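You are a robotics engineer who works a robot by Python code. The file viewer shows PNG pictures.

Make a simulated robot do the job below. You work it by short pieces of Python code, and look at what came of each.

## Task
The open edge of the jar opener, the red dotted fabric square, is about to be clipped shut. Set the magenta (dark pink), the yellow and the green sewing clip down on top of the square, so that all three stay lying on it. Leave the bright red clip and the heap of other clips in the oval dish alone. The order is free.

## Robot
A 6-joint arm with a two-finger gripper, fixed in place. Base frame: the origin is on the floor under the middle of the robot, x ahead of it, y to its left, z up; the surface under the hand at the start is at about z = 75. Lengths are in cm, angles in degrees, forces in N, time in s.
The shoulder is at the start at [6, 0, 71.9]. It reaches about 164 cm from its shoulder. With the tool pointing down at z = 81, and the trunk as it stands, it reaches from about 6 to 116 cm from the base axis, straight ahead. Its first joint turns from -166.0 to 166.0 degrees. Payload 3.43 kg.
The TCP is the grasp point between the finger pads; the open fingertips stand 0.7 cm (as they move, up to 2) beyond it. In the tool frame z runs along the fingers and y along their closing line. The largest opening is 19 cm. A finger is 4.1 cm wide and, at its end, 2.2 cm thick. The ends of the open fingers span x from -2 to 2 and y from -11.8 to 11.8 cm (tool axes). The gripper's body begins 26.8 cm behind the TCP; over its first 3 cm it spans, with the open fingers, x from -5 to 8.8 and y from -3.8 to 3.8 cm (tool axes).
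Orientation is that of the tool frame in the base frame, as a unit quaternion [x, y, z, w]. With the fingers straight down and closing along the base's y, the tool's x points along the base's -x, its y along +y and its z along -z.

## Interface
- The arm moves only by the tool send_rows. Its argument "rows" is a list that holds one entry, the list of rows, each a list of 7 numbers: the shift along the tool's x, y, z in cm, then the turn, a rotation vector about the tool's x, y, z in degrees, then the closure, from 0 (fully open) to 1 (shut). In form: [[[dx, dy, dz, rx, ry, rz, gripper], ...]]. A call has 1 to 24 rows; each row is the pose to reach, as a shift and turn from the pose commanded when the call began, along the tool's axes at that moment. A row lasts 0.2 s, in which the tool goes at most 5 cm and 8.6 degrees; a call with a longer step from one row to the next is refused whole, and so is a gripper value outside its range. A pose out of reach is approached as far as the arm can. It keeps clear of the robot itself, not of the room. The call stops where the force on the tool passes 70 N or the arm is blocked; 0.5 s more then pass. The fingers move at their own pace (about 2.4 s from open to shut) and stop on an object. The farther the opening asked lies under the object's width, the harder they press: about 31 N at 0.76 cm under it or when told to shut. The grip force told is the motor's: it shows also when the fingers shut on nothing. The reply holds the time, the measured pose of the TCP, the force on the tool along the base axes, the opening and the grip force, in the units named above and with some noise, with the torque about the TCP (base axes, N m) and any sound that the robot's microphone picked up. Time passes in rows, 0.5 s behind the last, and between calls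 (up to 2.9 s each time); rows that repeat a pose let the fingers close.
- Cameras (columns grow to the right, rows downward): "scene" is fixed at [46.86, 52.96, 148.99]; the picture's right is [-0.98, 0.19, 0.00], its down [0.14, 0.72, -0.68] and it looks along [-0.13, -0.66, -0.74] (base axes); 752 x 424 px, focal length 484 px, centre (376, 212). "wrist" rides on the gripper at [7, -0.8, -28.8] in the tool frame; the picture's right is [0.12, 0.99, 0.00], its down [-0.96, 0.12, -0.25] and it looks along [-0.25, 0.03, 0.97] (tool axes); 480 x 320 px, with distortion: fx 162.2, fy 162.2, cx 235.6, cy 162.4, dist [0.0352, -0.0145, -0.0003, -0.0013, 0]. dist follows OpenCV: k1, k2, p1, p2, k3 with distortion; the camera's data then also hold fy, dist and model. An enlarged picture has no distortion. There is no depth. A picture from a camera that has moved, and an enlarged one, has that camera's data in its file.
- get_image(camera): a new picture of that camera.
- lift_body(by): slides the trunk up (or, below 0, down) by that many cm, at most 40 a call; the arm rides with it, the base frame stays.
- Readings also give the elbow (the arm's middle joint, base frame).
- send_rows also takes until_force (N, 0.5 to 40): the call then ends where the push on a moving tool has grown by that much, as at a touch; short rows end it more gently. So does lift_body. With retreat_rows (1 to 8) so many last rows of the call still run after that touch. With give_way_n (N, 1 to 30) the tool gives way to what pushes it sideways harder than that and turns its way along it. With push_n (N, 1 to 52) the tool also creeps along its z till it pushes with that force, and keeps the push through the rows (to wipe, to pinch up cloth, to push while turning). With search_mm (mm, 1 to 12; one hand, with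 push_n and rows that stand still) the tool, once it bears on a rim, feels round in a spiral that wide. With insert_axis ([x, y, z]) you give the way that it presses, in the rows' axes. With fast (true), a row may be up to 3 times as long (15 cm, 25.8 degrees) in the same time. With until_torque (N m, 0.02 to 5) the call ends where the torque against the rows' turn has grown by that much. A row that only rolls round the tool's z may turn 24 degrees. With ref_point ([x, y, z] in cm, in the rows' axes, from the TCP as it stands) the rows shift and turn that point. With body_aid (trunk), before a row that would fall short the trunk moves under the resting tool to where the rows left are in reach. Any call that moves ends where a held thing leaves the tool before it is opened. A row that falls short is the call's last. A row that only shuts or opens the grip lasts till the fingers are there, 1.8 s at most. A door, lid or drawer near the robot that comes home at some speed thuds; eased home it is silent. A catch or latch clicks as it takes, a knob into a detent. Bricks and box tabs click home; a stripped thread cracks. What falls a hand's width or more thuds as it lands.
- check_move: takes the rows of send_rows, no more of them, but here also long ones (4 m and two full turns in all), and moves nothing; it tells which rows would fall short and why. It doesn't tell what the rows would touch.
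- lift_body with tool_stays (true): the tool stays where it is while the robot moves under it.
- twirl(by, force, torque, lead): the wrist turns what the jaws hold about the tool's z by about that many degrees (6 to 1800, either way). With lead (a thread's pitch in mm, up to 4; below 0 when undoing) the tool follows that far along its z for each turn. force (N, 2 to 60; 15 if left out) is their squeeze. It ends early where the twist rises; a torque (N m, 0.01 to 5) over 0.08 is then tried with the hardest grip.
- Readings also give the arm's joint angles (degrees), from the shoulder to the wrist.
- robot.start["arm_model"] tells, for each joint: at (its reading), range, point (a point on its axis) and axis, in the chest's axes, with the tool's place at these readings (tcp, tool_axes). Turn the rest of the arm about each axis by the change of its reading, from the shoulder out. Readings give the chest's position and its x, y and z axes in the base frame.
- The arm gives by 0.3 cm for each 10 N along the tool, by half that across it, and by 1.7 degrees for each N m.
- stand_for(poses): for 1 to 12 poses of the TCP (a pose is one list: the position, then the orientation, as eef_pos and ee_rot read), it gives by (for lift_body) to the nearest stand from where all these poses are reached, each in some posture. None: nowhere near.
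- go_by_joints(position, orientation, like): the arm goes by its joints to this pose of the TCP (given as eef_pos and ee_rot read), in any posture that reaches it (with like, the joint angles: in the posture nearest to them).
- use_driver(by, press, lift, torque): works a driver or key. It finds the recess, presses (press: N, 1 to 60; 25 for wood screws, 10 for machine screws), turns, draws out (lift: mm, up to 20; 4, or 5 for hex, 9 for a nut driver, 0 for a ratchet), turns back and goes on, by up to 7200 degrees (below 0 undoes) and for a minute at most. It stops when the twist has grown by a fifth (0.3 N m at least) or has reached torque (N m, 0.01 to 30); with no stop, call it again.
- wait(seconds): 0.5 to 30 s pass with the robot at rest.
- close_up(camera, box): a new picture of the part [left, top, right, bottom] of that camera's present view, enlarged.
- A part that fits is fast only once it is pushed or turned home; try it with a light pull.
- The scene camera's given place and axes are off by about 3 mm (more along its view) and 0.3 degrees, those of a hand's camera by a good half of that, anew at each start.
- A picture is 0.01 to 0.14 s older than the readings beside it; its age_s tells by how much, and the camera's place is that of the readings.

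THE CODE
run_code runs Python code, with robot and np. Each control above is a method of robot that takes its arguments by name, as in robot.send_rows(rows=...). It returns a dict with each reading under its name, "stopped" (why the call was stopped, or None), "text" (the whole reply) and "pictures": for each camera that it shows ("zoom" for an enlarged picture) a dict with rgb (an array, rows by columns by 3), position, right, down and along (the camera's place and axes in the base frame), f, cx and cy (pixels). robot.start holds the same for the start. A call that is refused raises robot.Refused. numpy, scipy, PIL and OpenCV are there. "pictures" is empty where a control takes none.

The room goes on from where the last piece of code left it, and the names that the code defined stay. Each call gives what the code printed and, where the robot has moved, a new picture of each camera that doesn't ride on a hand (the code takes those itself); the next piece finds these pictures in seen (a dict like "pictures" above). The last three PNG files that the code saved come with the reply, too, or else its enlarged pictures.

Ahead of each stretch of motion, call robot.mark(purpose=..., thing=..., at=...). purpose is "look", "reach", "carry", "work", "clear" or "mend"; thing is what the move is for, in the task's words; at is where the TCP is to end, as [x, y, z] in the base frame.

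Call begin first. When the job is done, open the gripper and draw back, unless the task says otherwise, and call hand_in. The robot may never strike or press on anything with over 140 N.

Request:
begin()

```text
The code runs in /workdir/runs/start0.
time_s: 0.0
eef_pos: [51.92, -41.06, 104.38]
ee_rot: [-0.001, 1.0, 0.0, 0.0]
force: [0.2, 0.4, -0.3]
wrist_torque: [0.03, -0.02, 0.0]
finger_gap: 18.99
gripper_force: 0.1
joint angles: [41.8, 4.5, 0.0, 86.5, 0.0, 89.0, -41.8]
elbow: [13.86, -6.98, 142.33]
trunk travel left (down, up): [-9.4, 14.6]
chest position: [0.01, -0.03, 71.88]
chest axes: [[1.0, -0.0002, 0.0], [0.0002, 1.0, 0.0001], [0.0, -0.0001, 1.0]]
at 0 s; pictures: scene
```

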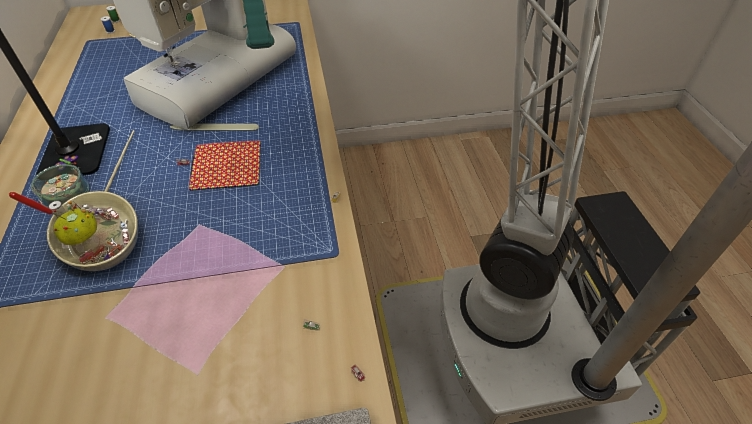

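```python
from PIL import Image
print({k:v for k,v in robot.start.items() if k not in('pictures','text')})
s=robot.get_image(camera='scene')['pictures']['scene']
print({k:v for k,v in s.items() if k!='rgb'})
w=robot.get_image(camera='wrist')['pictures']['wrist']
print({k:v for k,v in w.items() if k!='rgb'})
Image.fromarray(s['rgb']).resize((1504,848),Image.LANCZOS).save('s.png')
Image.fromarray(w['rgb']).resize((1440,960),Image.LANCZOS).save('w.png')
```

```text
{'stopped': None, 'time_s': 0.0, 'eef_pos': [51.92, -41.06, 104.38], 'ee_rot': [-0.001, 1.0, 0.0, 0.0], 'force': [0.2, 0.4, -0.3], 'wrist_torque': [0.03, -0.02, 0.0], 'finger_gap': 18.99, 'gripper_force': 0.1, 'joint angles': [41.8, 4.5, 0.0, 86.5, 0.0, 89.0, -41.8], 'elbow': [13.86, -6.98, 142.33], 'trunk travel left (down, up)': [-9.4, 14.6], 'chest position': [0.01, -0.03, 71.88], 'chest axes': [[1.0, -0.0002, 0.0], [0.0002, 1.0, 0.0001], [0.0, -0.0001, 1.0]], 'arm_model': {'at': [41.8, 4.54, 0.0, 86.46, -0.01, 89.0, -41.78], 'range': [[-164.0, 164.0], [-84.0, 118.0], [0.0, 0.0], [2.0, 147.0], [-164.0, 164.0], [-115.0, 115.0], [-172.0, 172.0]], 'point': [[6.0, 0.0, -21.43], [6.0, 0.01, 0.01], [7.25, -1.11, 21.17], [13.7, -6.88, 70.17], [25.99, -17.86, 74.65], [51.96, -41.08, 74.05], [51.96, -41.08, 67.05]], 'axis': [[0.0, -0.0001, -1.0], [0.6665, 0.7455, 0.0], [0.0, 0.0, 0.0], [0.6665, 0.7455, 0.0], [0.7454, -0.6664, -0.0173], [0.6665, 0.7455, -0.0001], [0.0, -0.0002, -1.0]], 'slides': [False, False, False, False, False, False, False], 'tcp': [51.96, -41.09, 32.55], 'tool_axes': [[-1.0, 0.0002, 0.0], [0.0002, 1.0, -0.0002], [0.0, -0.0002, -1.0]]}}
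{'position': array([ 46.86,  52.96, 148.99]), 'right': array([-0.9826,  0.1856,  0.    ]), 'down': array([ 0.1369,  0.7246, -0.6754]), 'along': array([-0.1254, -0.6637, -0.7374]), 'f': 484.3, 'cx': 376.0, 'cy': 212.0, 'age_s': 0.054}
{'position': array([ 45.  , -41.93, 133.16]), 'right': array([-1.186e-01,  9.929e-01,  4.000e-04]), 'down': array([0.9621, 0.1148, 0.2474]), 'along': array([ 0.2457,  0.0297, -0.9689]), 'f': 162.2, 'cx': 235.6, 'cy': 162.4, 'fy': 162.2, 'dist': array([ 0.0352, -0.0145, -0.0003, -0.0013,  0.    ]), 'model': 'radial', 'age_s': 0.037}
at 0 s; pictures: s.png, w.png
```

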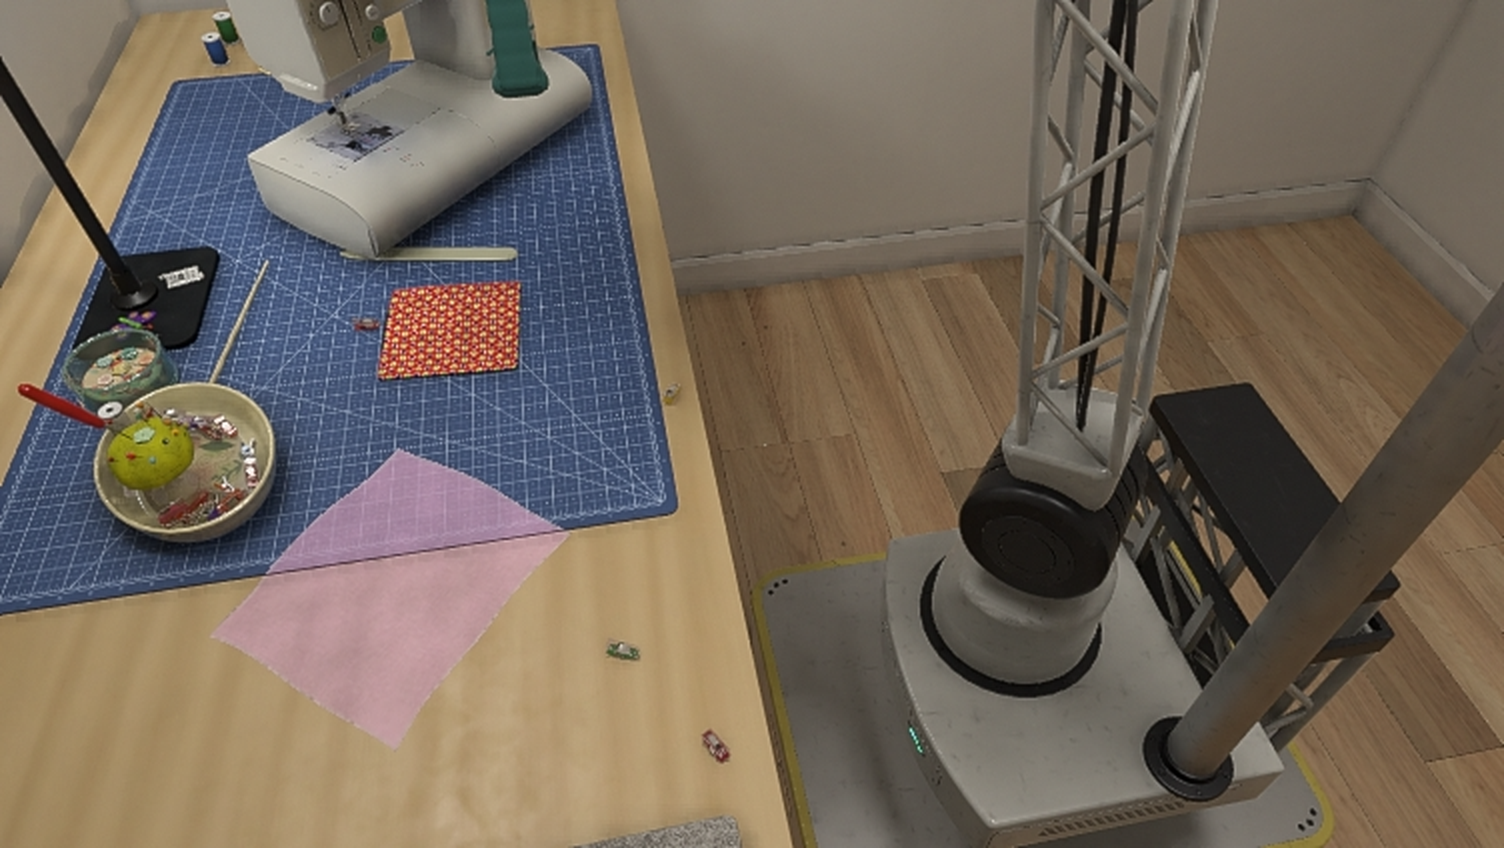

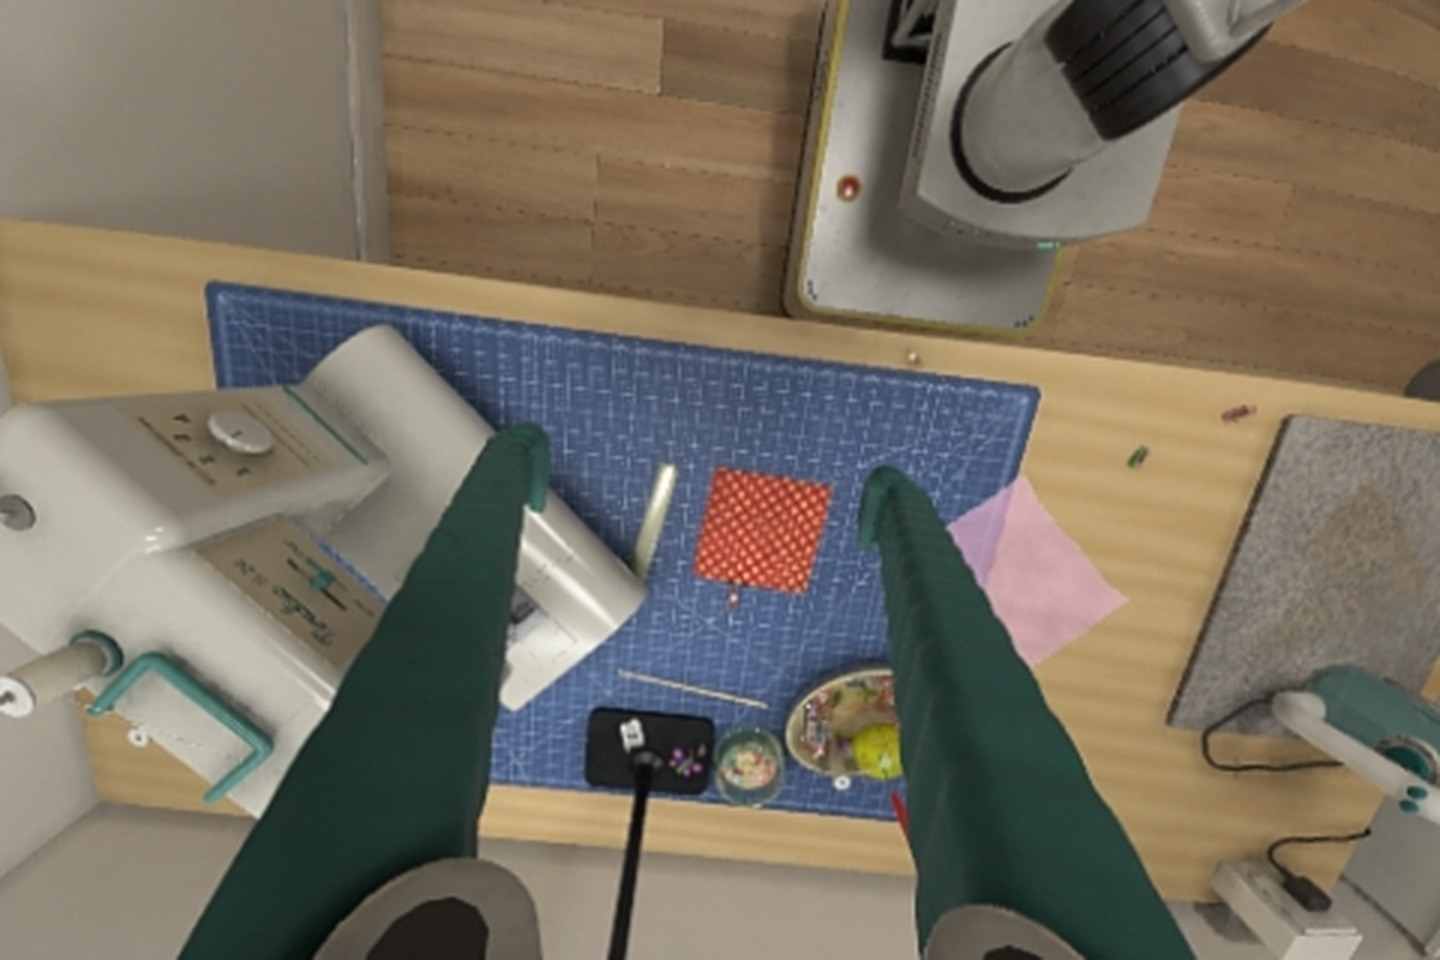

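```python
def cu(cam,box):
    return robot.close_up(camera=cam,box=box)['pictures']['zoom']
Z={}
for n,(u,v) in dict(red=(183,162),yel=(336,197),grn=(312,325),mag=(358,373)).items():
    Z[n]=cu('scene',[u-24,v-18,u+24,v+18])
    print(n,Z[n]['rgb'].shape,{k:v for k,v in Z[n].items() if k!='rgb'})
ims=[Z[n]['rgb'] for n in Z]
Image.fromarray(np.vstack([np.hstack(ims[:2]),np.hstack(ims[2:])])).save('z.png')
```

```text
red (424, 752, 3) {'position': array([ 46.86,  52.96, 148.99]), 'right': array([-0.9826,  0.1856,  0.    ]), 'down': array([ 0.1369,  0.7246, -0.6754]), 'along': array([-0.1254, -0.6637, -0.7374]), 'f': 5704.2, 'cx': 2649.1, 'cy': 800.9, 'age_s': 0.054}
yel (424, 752, 3) {'position': array([ 46.86,  52.96, 148.99]), 'right': array([-0.9826,  0.1856,  0.    ]), 'down': array([ 0.1369,  0.7246, -0.6754]), 'along': array([-0.1254, -0.6637, -0.7374]), 'f': 5704.2, 'cx': 847.1, 'cy': 388.7, 'age_s': 0.054}
grn (424, 752, 3) {'position': array([ 46.86,  52.96, 148.99]), 'right': array([-0.9826,  0.1856,  0.    ]), 'down': array([ 0.1369,  0.7246, -0.6754]), 'along': array([-0.1254, -0.6637, -0.7374]), 'f': 5704.2, 'cx': 1129.8, 'cy': -1118.9, 'age_s': 0.054}
mag (424, 752, 3) {'position': array([ 46.86,  52.96, 148.99]), 'right': array([-0.9826,  0.1856,  0.    ]), 'down': array([ 0.1369,  0.7246, -0.6754]), 'along': array([-0.1254, -0.6637, -0.7374]), 'f': 5704.2, 'cx': 588.0, 'cy': -1684.2, 'age_s': 0.054}
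at 0 s; pictures: z.png
```

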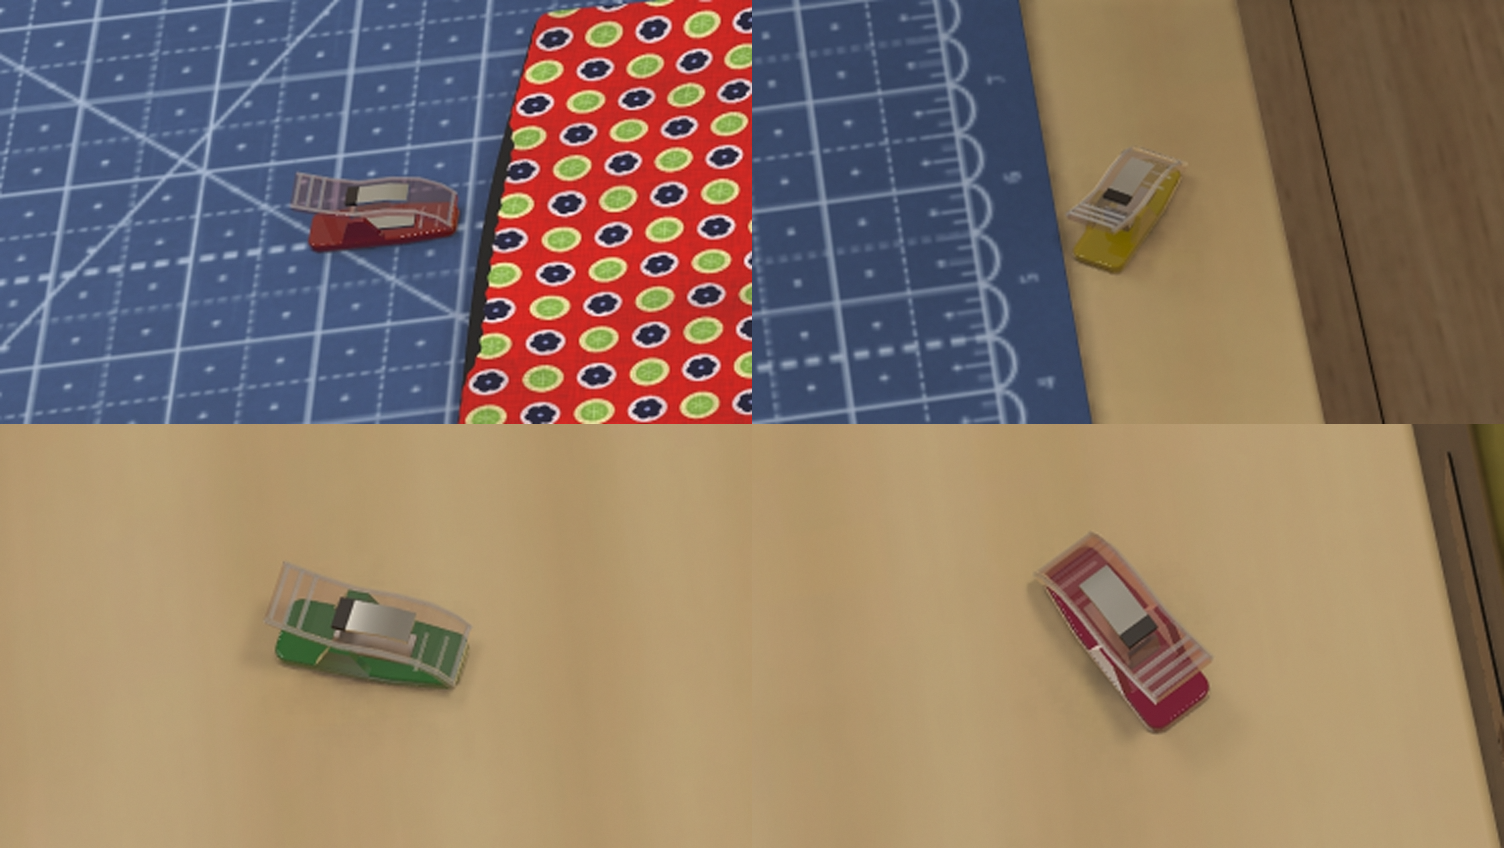

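```python
W={}
for n,(u,v) in dict(red=(244,198),yel=(304,119),grn=(379,152),mag=(413,138)).items():
    W[n]=cu('wrist',[u-21,v-14,u+21,v+14])
    print(n,W[n]['rgb'].shape,{k:v for k,v in W[n].items() if k!='rgb'})
ims=[W[n]['rgb'] for n in W]
im=Image.fromarray(np.vstack([np.hstack(ims[:2]),np.hstack(ims[2:])]));im.resize((im.width*3//2,im.height*3//2),Image.LANCZOS).save('z.png')
SQ=cu('scene',[170,125,290,200]);Image.fromarray(SQ['rgb']).resize((1504,848),Image.LANCZOS).save('sq.png')
WQ=cu('wrist',[210,147,300,207]);Image.fromarray(WQ['rgb']).resize((1440,960),Image.LANCZOS).save('wq.png')
```

```text
red (320, 480, 3) {'position': array([ 45.  , -41.93, 133.16]), 'right': array([-1.186e-01,  9.929e-01,  4.000e-04]), 'down': array([0.9621, 0.1148, 0.2474]), 'along': array([ 0.2457,  0.0297, -0.9689]), 'f': 1851.8, 'cx': 144.0, 'cy': -245.3, 'age_s': 0.037}
yel (320, 480, 3) {'position': array([ 45.  , -41.93, 133.16]), 'right': array([-1.186e-01,  9.929e-01,  4.000e-04]), 'down': array([0.9621, 0.1148, 0.2474]), 'along': array([ 0.2457,  0.0297, -0.9689]), 'f': 1860.2, 'cx': -539.4, 'cy': 654.1, 'age_s': 0.037}
grn (320, 480, 3) {'position': array([ 45.  , -41.93, 133.16]), 'right': array([-1.186e-01,  9.929e-01,  4.000e-04]), 'down': array([0.9621, 0.1148, 0.2474]), 'along': array([ 0.2457,  0.0297, -0.9689]), 'f': 1879.4, 'cx': -1397.5, 'cy': 278.1, 'age_s': 0.037}
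mag (320, 480, 3) {'position': array([ 45.  , -41.93, 133.16]), 'right': array([-1.186e-01,  9.929e-01,  4.000e-04]), 'down': array([0.9621, 0.1148, 0.2474]), 'along': array([ 0.2457,  0.0297, -0.9689]), 'f': 1877.3, 'cx': -1780.6, 'cy': 436.7, 'age_s': 0.037}
at 0 s; pictures: z.png, sq.png, wq.png
```

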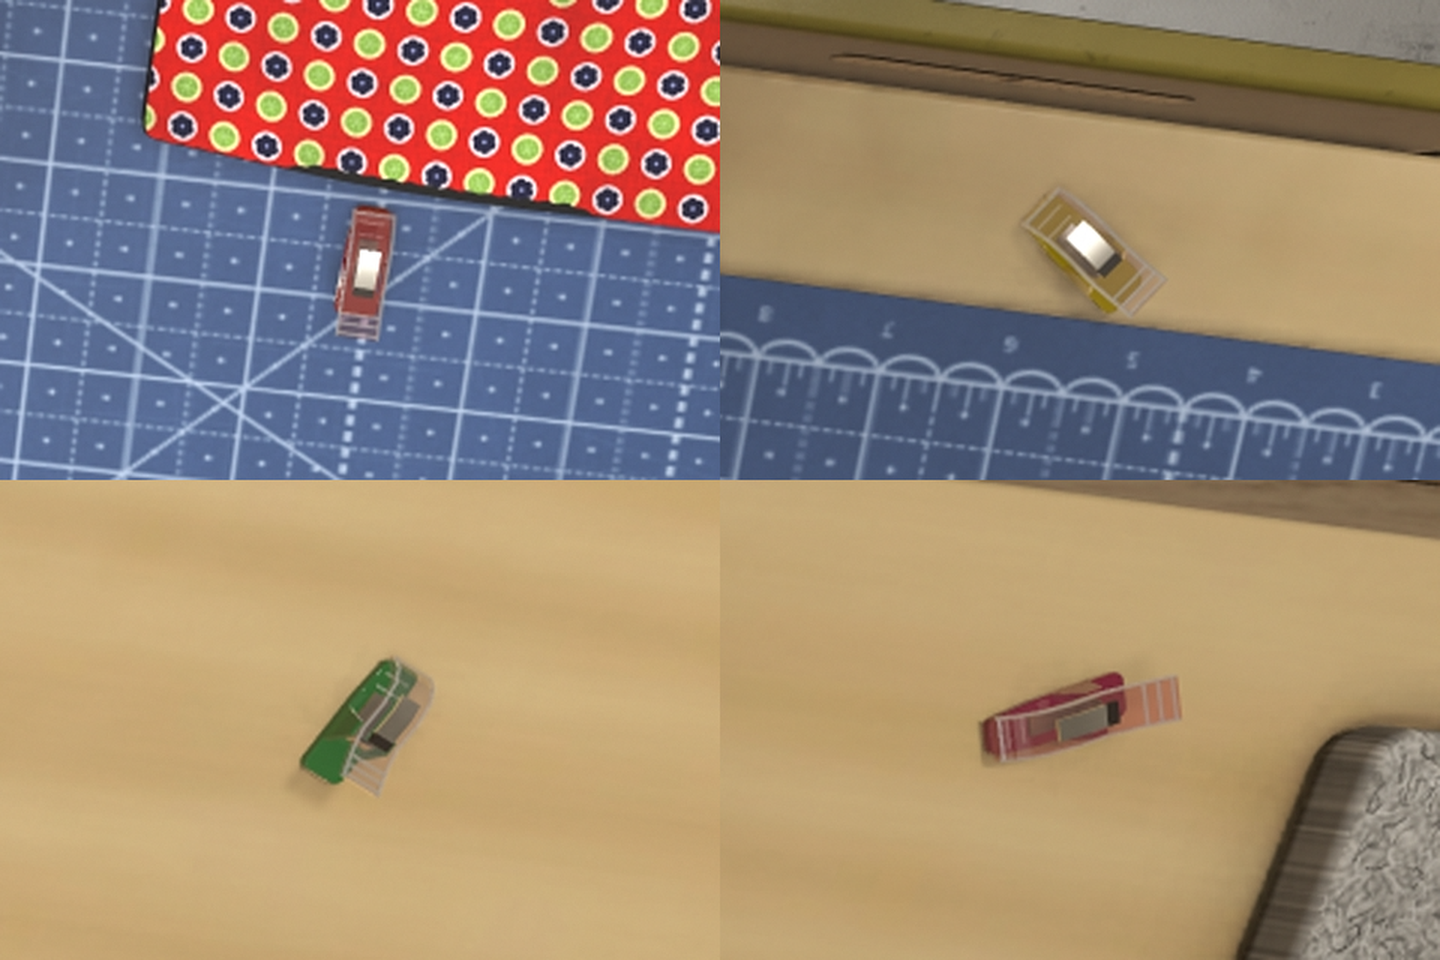

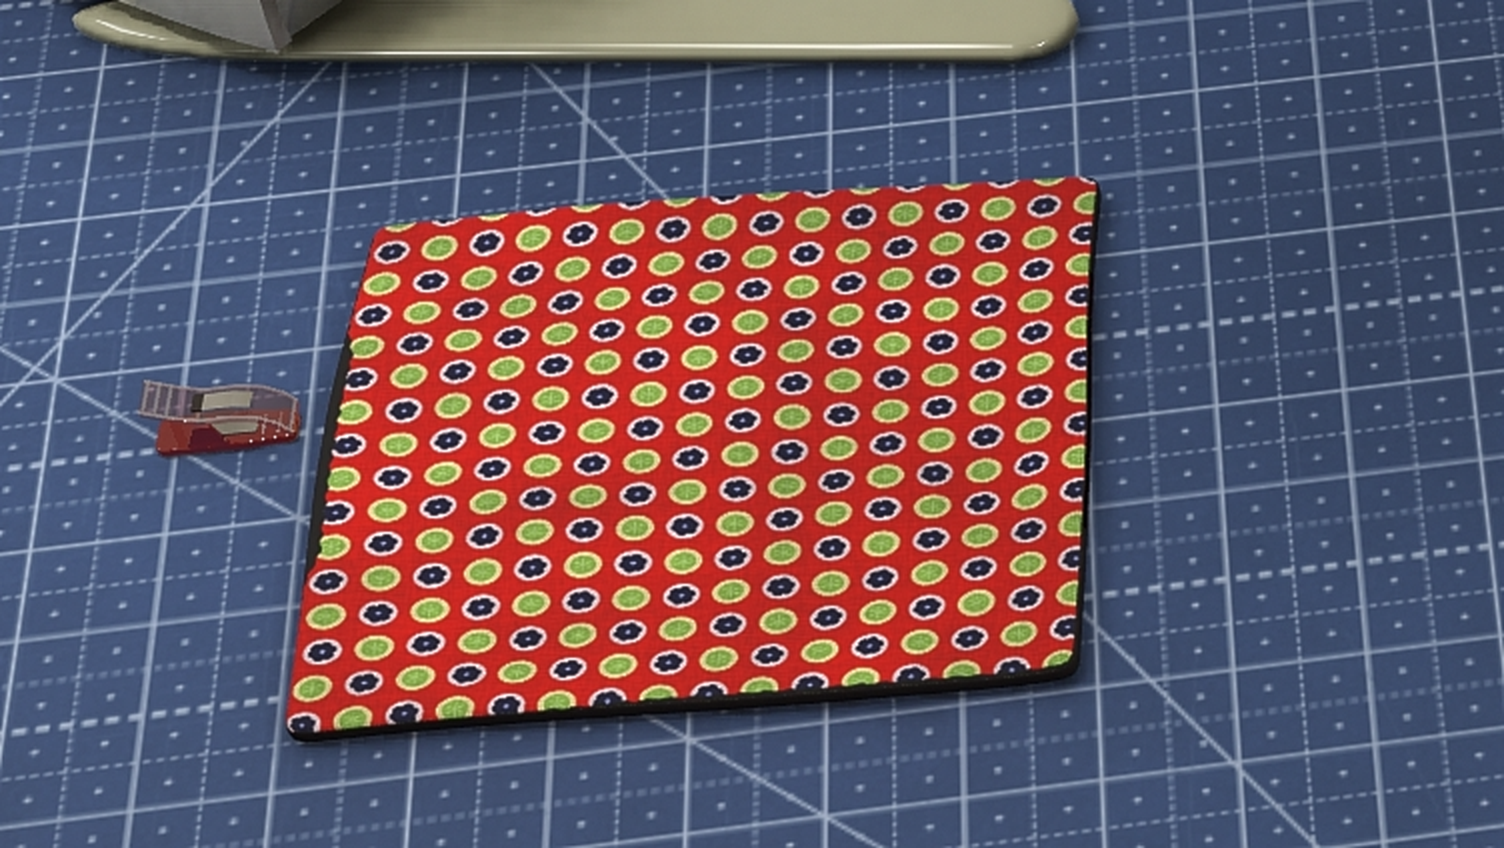

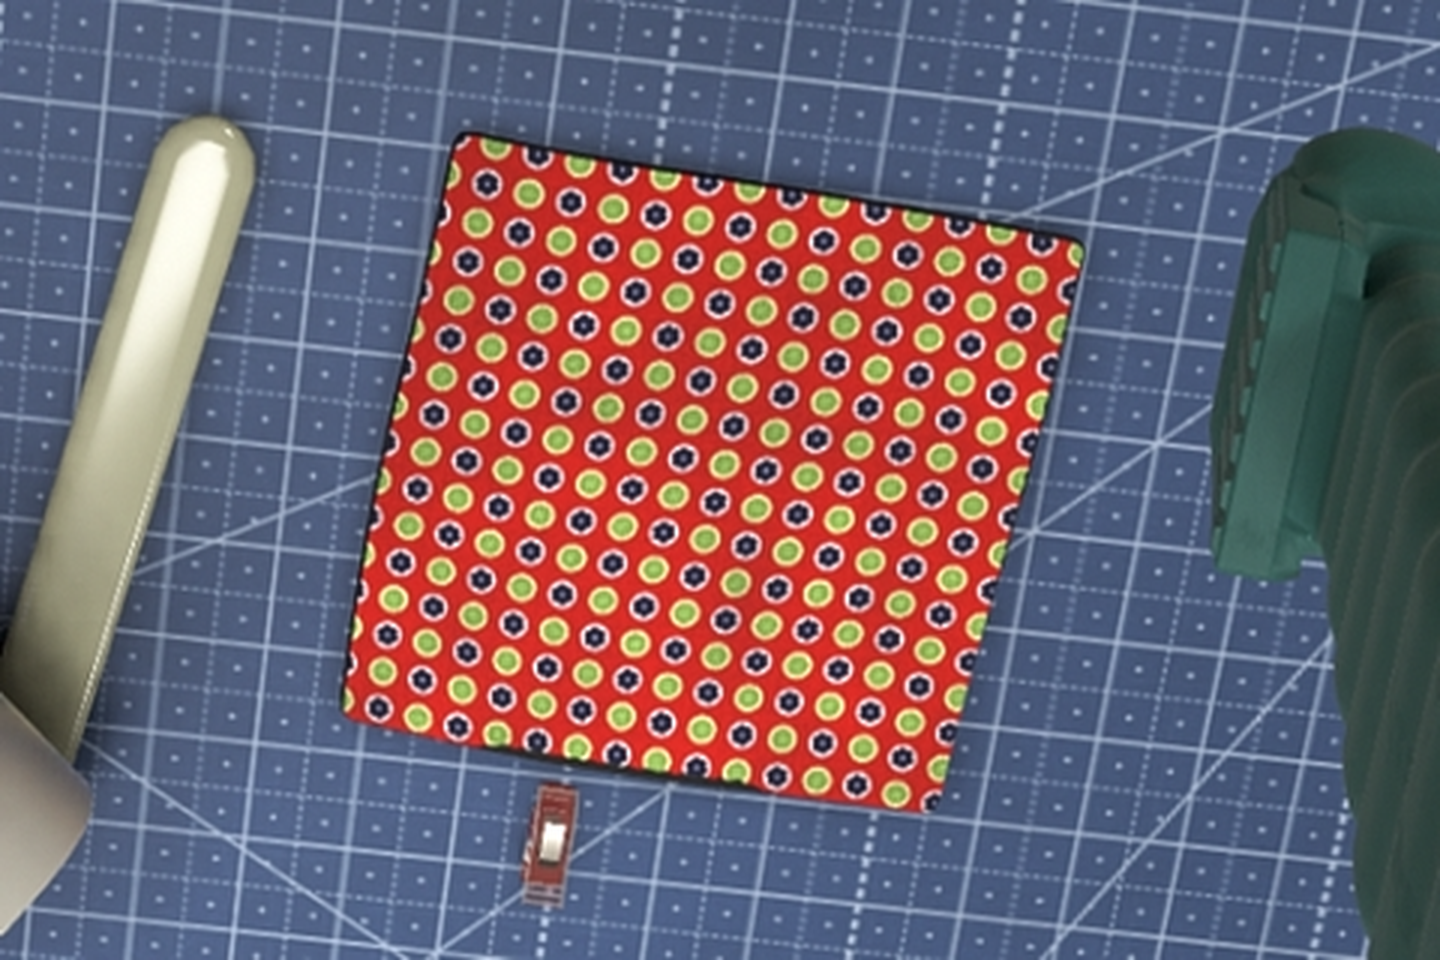

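```python
np.set_printoptions(precision=2,suppress=True)
def ray(p,u,v):
    d=np.array(p['along'])+np.array(p['right'])*(u-p['cx'])/p['f']+np.array(p['down'])*(v-p['cy'])/p['f']
    return np.array(p['position'],float),d/np.linalg.norm(d)
def onz(p,u,v,z):
    o,d=ray(p,u,v);return o+d*(z-o[2])/d[2]
def tri(*rs):
    A=np.zeros((3,3));b=np.zeros(3)
    for o,d in rs:
        M=np.eye(3)-np.outer(d,d);A+=M;b+=M@o
    x=np.linalg.solve(A,b)
    return x,[round(float(np.linalg.norm(np.cross(x-o,d))),2) for o,d in rs]
def proj(p,X):
    d=np.array(X)-p['position'];z=d@p['along']
    return np.array([p['cx']+p['f']*(d@p['right'])/z,p['cy']+p['f']*(d@p['down'])/z])
# square corners
for a,b in [((378,228),(343,716)),((1097,177),(458,133)),((1077,668),(1085,243)),((287,732),(935,815))]:
    print(tri(ray(SQ,a[0]/2,a[1]/2),ray(WQ,b[0]/3,b[1]/3)))
# black end of spring
for n,a,b in [('red',(352,196),(365,293)),('yel',(1117-752,197),(1109-720,264)),('grn',(343,614-424),(382,742-480)),('mag',(1137-752,633-424),(1114-720,713-480))]:
    print(n,tri(ray(Z[n],*a),ray(W[n],b[0]/1.5,b[1]/1.5)))
# tail top corners
print('grn',tri(ray(Z['grn'],285,563-424),ray(W['grn'],345/1.5,(775-480)/1.5)),tri(ray(Z['grn'],267,623-424),ray(W['grn'],379/1.5,(796-480)/1.5)))
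print('mag',tri(ray(Z['mag'],1212-752,658-424),ray(W['mag'],(1177-720)/1.5,(677-480)/1.5)),tri(ray(Z['mag'],1157-752,702-424),ray(W['mag'],(1181-720)/1.5,(719-480)/1.5)))
print('yel',tri(ray(Z['yel'],1068-752,217),ray(W['yel'],(1133-720)/1.5,(315)/1.5)),tri(ray(Z['yel'],1118-752,231),ray(W['yel'],(1166-720)/1.5,(279)/1.5)))
# base corners on table
for n,pts in dict(yel=[(1073-752,258),(1120-752,272),(1184-752,175)],grn=[(275,660-424),(455,688-424),(468,630-424),(292,598-424)],mag=[(1155-752,735-424),(1212-752,692-424),(1093-752,543-424),(1040-752,585-424)]).items():
    print(n,[onz(Z[n],*q,75.1) for q in pts])
for n,pts in dict(grn=[(299,768-480),(337,787-480),(385,657-480)],mag=[(981-720,721-480),(984-720,757-480),(1120-720,671-480)],yel=[(1112-720,315),(1027-720,231)]).items():
    print('w',n,[onz(W[n],q[0]/1.5,q[1]/1.5,75.1) for q in pts])
```

```text
(array([ 71.18, -40.43,  76.57]), [0.28, 0.28])
(array([ 56.79, -39.45,  76.59]), [0.14, 0.14])
(array([ 57.64, -25.08,  76.32]), [0.1, 0.1])
(array([ 72.14, -26.05,  76.28]), [0.24, 0.24])
red (array([ 74.25, -35.12,  76.92]), [0.28, 0.28])
yel (array([ 42.1 , -18.49,  76.43]), [0.01, 0.01])
grn (array([50.2 , 10.2 , 76.03]), [0.05, 0.05])
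mag (array([43.44, 20.3 , 75.92]), [0.01, 0.01])
grn (array([50.93,  9.4 , 76.33]), [0.05, 0.05]) (array([51.28, 10.29, 76.28]), [0.05, 0.05])
mag (array([42.57, 20.95, 76.22]), [0.03, 0.03]) (array([43.37, 21.4 , 76.18]), [0.02, 0.02])
yel (array([ 43.03, -17.91,  76.68]), [0.0, 0.0]) (array([ 42.24, -17.41,  76.67]), [0.04, 0.04])
yel [array([ 42.98, -18.42,  75.1 ]), array([ 42.2 , -17.92,  75.1 ]), array([ 40.74, -20.13,  75.1 ])]
grn [array([51.33, 10.21, 75.1 ]), array([48.83, 11.14, 75.1 ]), array([48.55, 10.25, 75.1 ]), array([51.  ,  9.25, 75.1 ])]
mag [array([43.4 , 21.37, 75.1 ]), array([42.55, 20.93, 75.1 ]), array([43.78, 18.56, 75.1 ]), array([44.58, 19.02, 75.1 ])]
w grn [array([50.98,  9.5 , 75.1 ]), array([51.28, 10.43, 75.1 ]), array([48.48, 10.51, 75.1 ])]
w mag [array([43.89, 18.54, 75.1 ]), array([44.59, 18.88, 75.1 ]), array([42.57, 20.98, 75.1 ])]
w yel [array([ 43.02, -17.66,  75.1 ]), array([ 41.61, -19.72,  75.1 ])]
at 0 s; pictures: none, as the robot has not moved
```

```python
F=cu('scene',[215,0,305,60]);Image.fromarray(F['rgb']).resize((1504,848),Image.LANCZOS).save('f.png')
FL=cu('wrist',[140,130,215,180]);FR=cu('wrist',[260,145,335,195])
Image.fromarray(np.hstack([FL['rgb'],FR['rgb']])).resize((1920,640),Image.LANCZOS).save('fw.png')
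M=cu('scene',[310,235,360,270]);Image.fromarray(M['rgb']).resize((1504,848),Image.LANCZOS).save('m.png')
```

```text
at 0 s; pictures: f.png, fw.png, m.png
```

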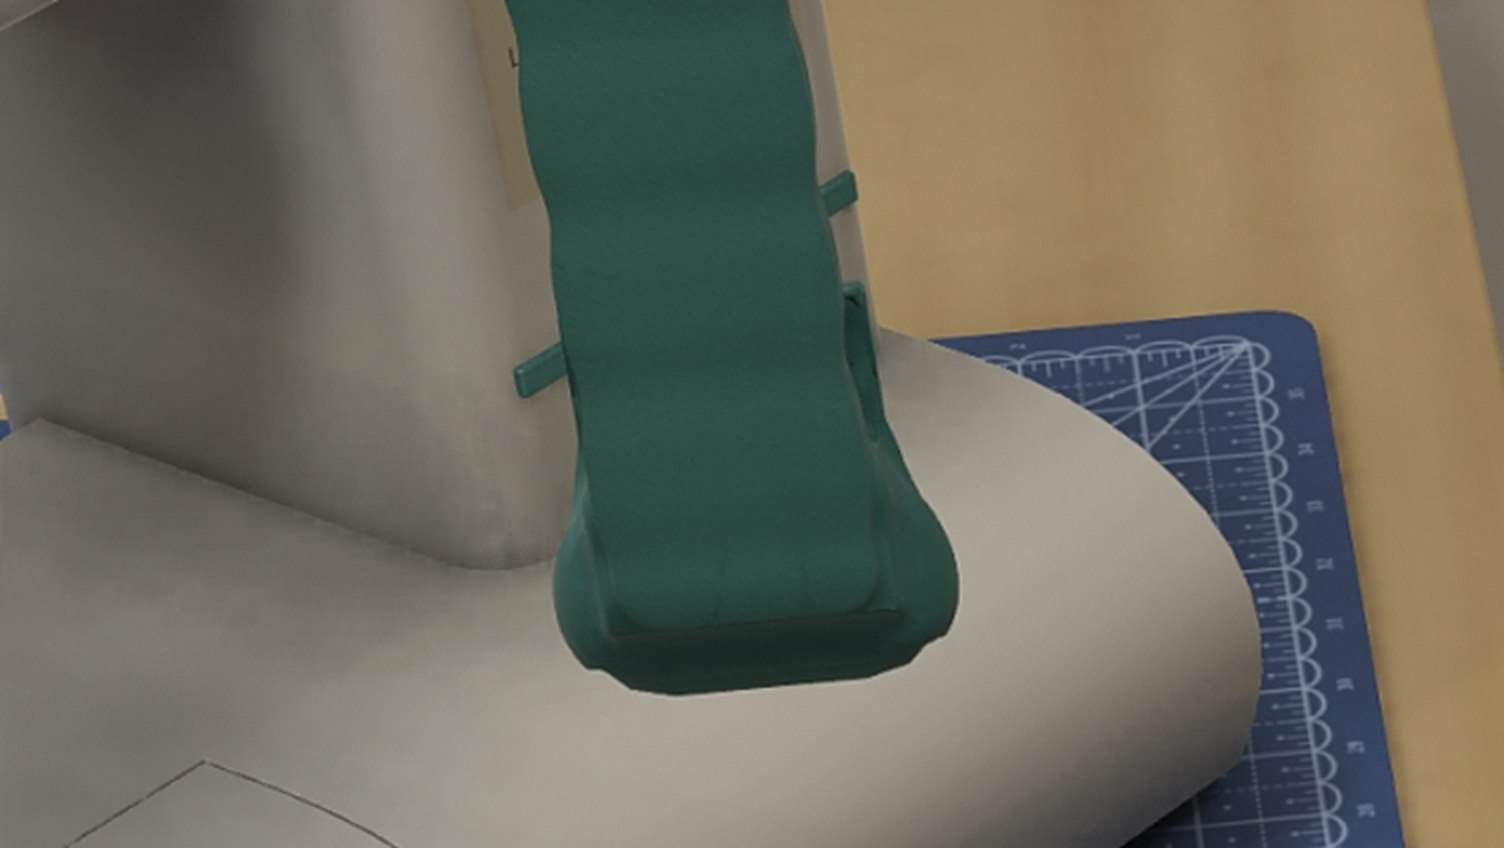

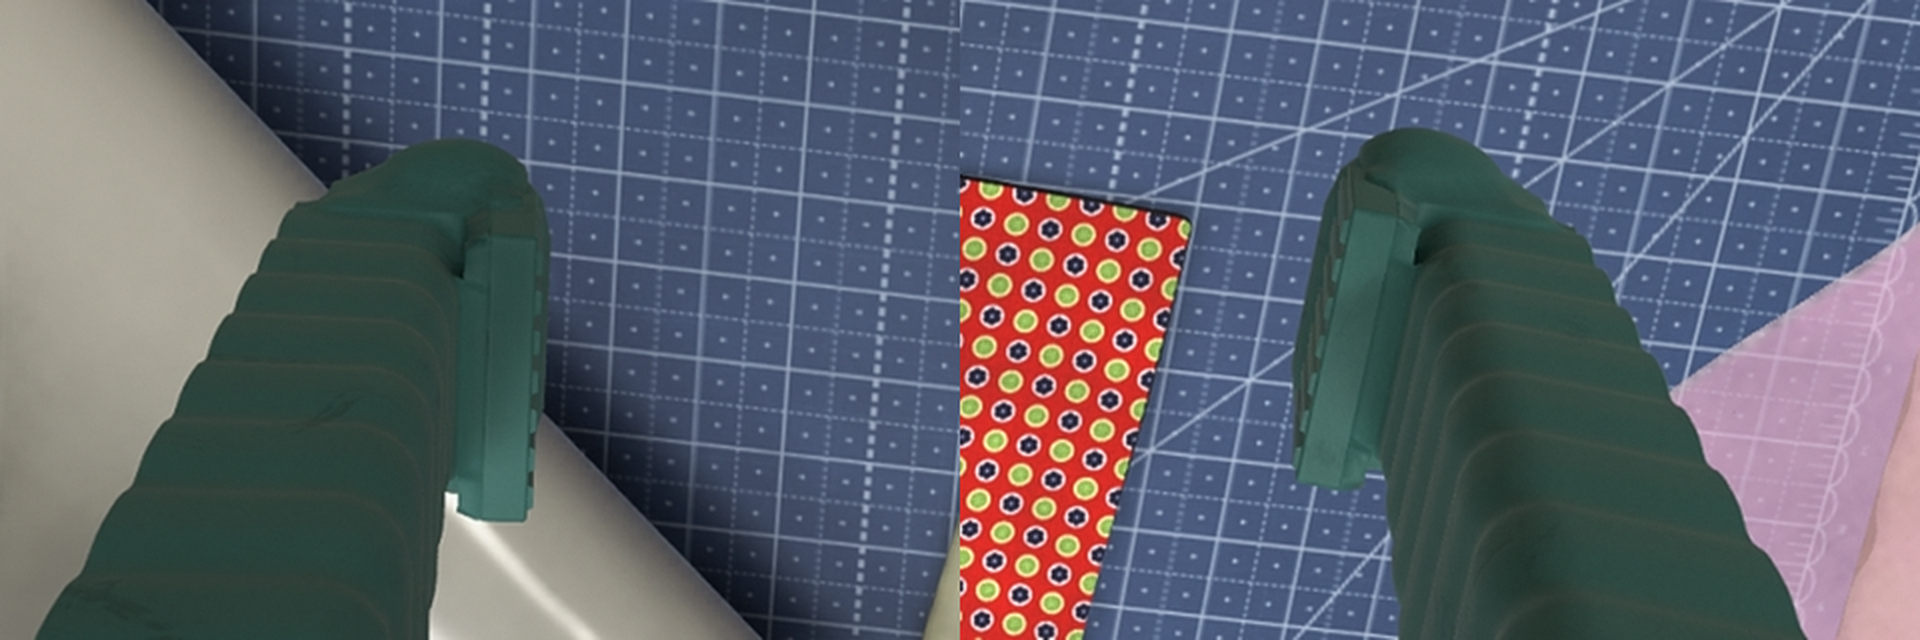

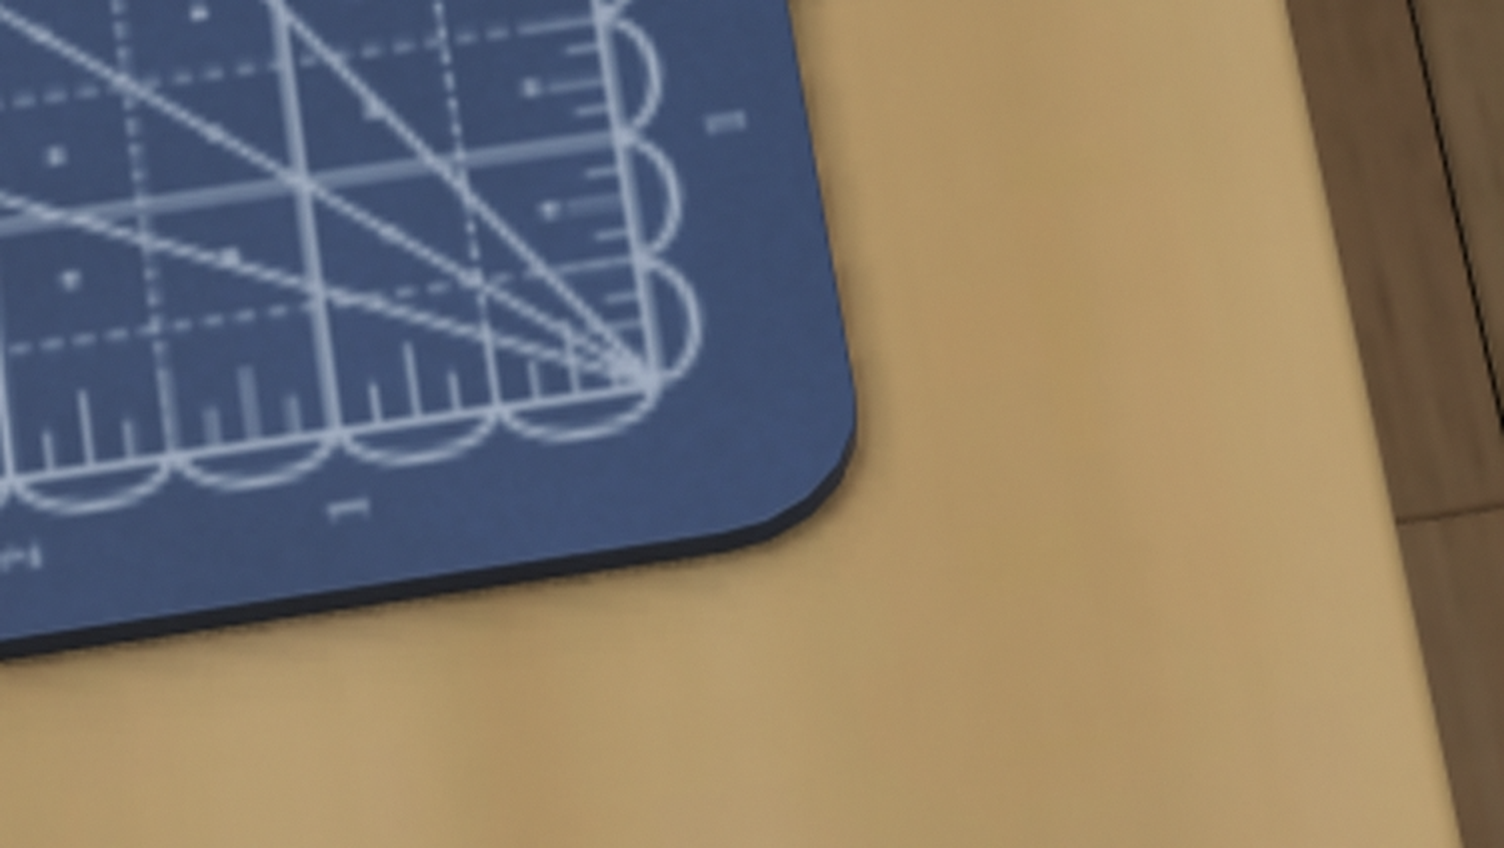

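```python
from scipy.spatial.transform import Rotation as Rot
R0=Rot.from_quat([0,1,0,0])
def Ry(yaw): return Rot.from_euler('z',yaw,degrees=True)*R0
def clo(g): return float(np.clip(1-g/19.0,0,1))
cur=dict(p=np.array([51.94,-41.08,104.4]),yaw=0.0,g=19.0)
def mkrows(ps,yaws,gs):
    Rc=Ry(cur['yaw']);rows=[]
    for p,y,g in zip(ps,yaws,gs):
        d=Rc.inv().apply(np.array(p)-cur['p']);rv=(Rc.inv()*Ry(y)).as_rotvec(degrees=True)
        rows.append([*map(float,d),*map(float,rv),clo(g)])
    return rows
def send(ps,yaws,gs,**k):
    global last
    r=robot.send_rows(rows=[mkrows(ps,yaws,gs)],**k);last=r
    cur.update(p=np.array(ps[-1],float),yaw=float(yaws[-1]),g=gs[-1])
    if r['stopped']: cur['p']=np.array(r['eef_pos'],float)
    print(r['text']);return r
def ease(n):
    t=np.arange(1,n+1)/n;return t*t*(3-2*t)
def bez(ctrl,n):
    from math import comb
    c=np.array(ctrl,float);m=len(c)-1;t=np.linspace(0,1,400)
    P=sum(comb(m,i)*((1-t)**(m-i)*t**i)[:,None]*c[i] for i in range(m+1))
    s=np.r_[0,np.cumsum(np.linalg.norm(np.diff(P,axis=0),axis=1))]
    e=ease(n)*s[-1]
    return np.array([np.interp(e,s,P[:,k]) for k in range(3)]).T
def look(X,hs=24,hw=21,name='l.png'):
    s=robot.get_image(camera='scene')['pictures']['scene'];w=robot.get_image(camera='wrist')['pictures']['wrist']
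    u,v=proj(s,X);a=cu('scene',[u-hs*1.5,v-hs*0.846,u+hs*1.5,v+hs*0.846])
    u,v=proj(w,X);b=cu('wrist',[u-hw*1.5,v-hw,u+hw*1.5,v+hw])
    Image.fromarray(w['rgb']).resize((960,640),Image.LANCZOS).save('w.png')
    Image.fromarray(a['rgb']).resize((1504,848),Image.LANCZOS).save('a.png')
    Image.fromarray(b['rgb']).resize((1440,960),Image.LANCZOS).save('b.png')
    return a,b
T=np.array([41.85,-19.15,81.0])
ps=bez([cur['p'],cur['p']+[-5,12,-3],T+[0,0,10],T],13)
yaws=56*np.r_[ease(11),1,1]
print(robot.check_move(rows=[mkrows(ps,yaws,[3.4]*13)])['text'])
robot.mark(purpose='reach',thing='yellow sewing clip',at=[41.85,-19.15,77.3])
send(ps,yaws,[3.4]*13)
a,b=look([41.85,-19.15,77.5],hs=32)
```

```text
would fall short: row 5, 6, 7, 8, 9, 10, 11, 12, 13 (row 5: the arm would meet the robot's body; short by 1.5 cm and 3.0 degrees; no clear posture reaches the last pose from here; it does with the tool turned by [-8.0, -12.0, 0.0] degrees about the base axes; with body_aid the robot looks for a place from which the rows are in reach)
time_s: 1.5
eef_pos: [47.94, -32.3, 100.59]
ee_rot: [-0.188, 0.982, -0.002, 0.002]
force: [-0.2, -0.2, 0.8]
wrist_torque: [-0.03, -0.02, 0.0]
finger_gap: 8.39
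gripper_force: 0.0
joint angles: [37.5, -2.9, 0.0, 99.0, -0.1, 83.6, -59.0]
elbow: [7.18, -0.58, 142.89]
out of reach, approached as far as the arm can: row 5 (row 5: the arm would meet the robot's body; short by 1.4 cm and 3.0 degrees)
joints allow a turn about the tool's z of: [230.0, -110.0]
trunk travel left (down, up): [-9.4, 14.6]
chest position: [0.01, -0.02, 71.88]
chest axes: [[1.0, 0.0, 0.0], [0.0, 1.0, -0.0001], [0.0, 0.0001, 1.0]]
at 2 s; pictures: scene, w.png, a.png, b.png
```

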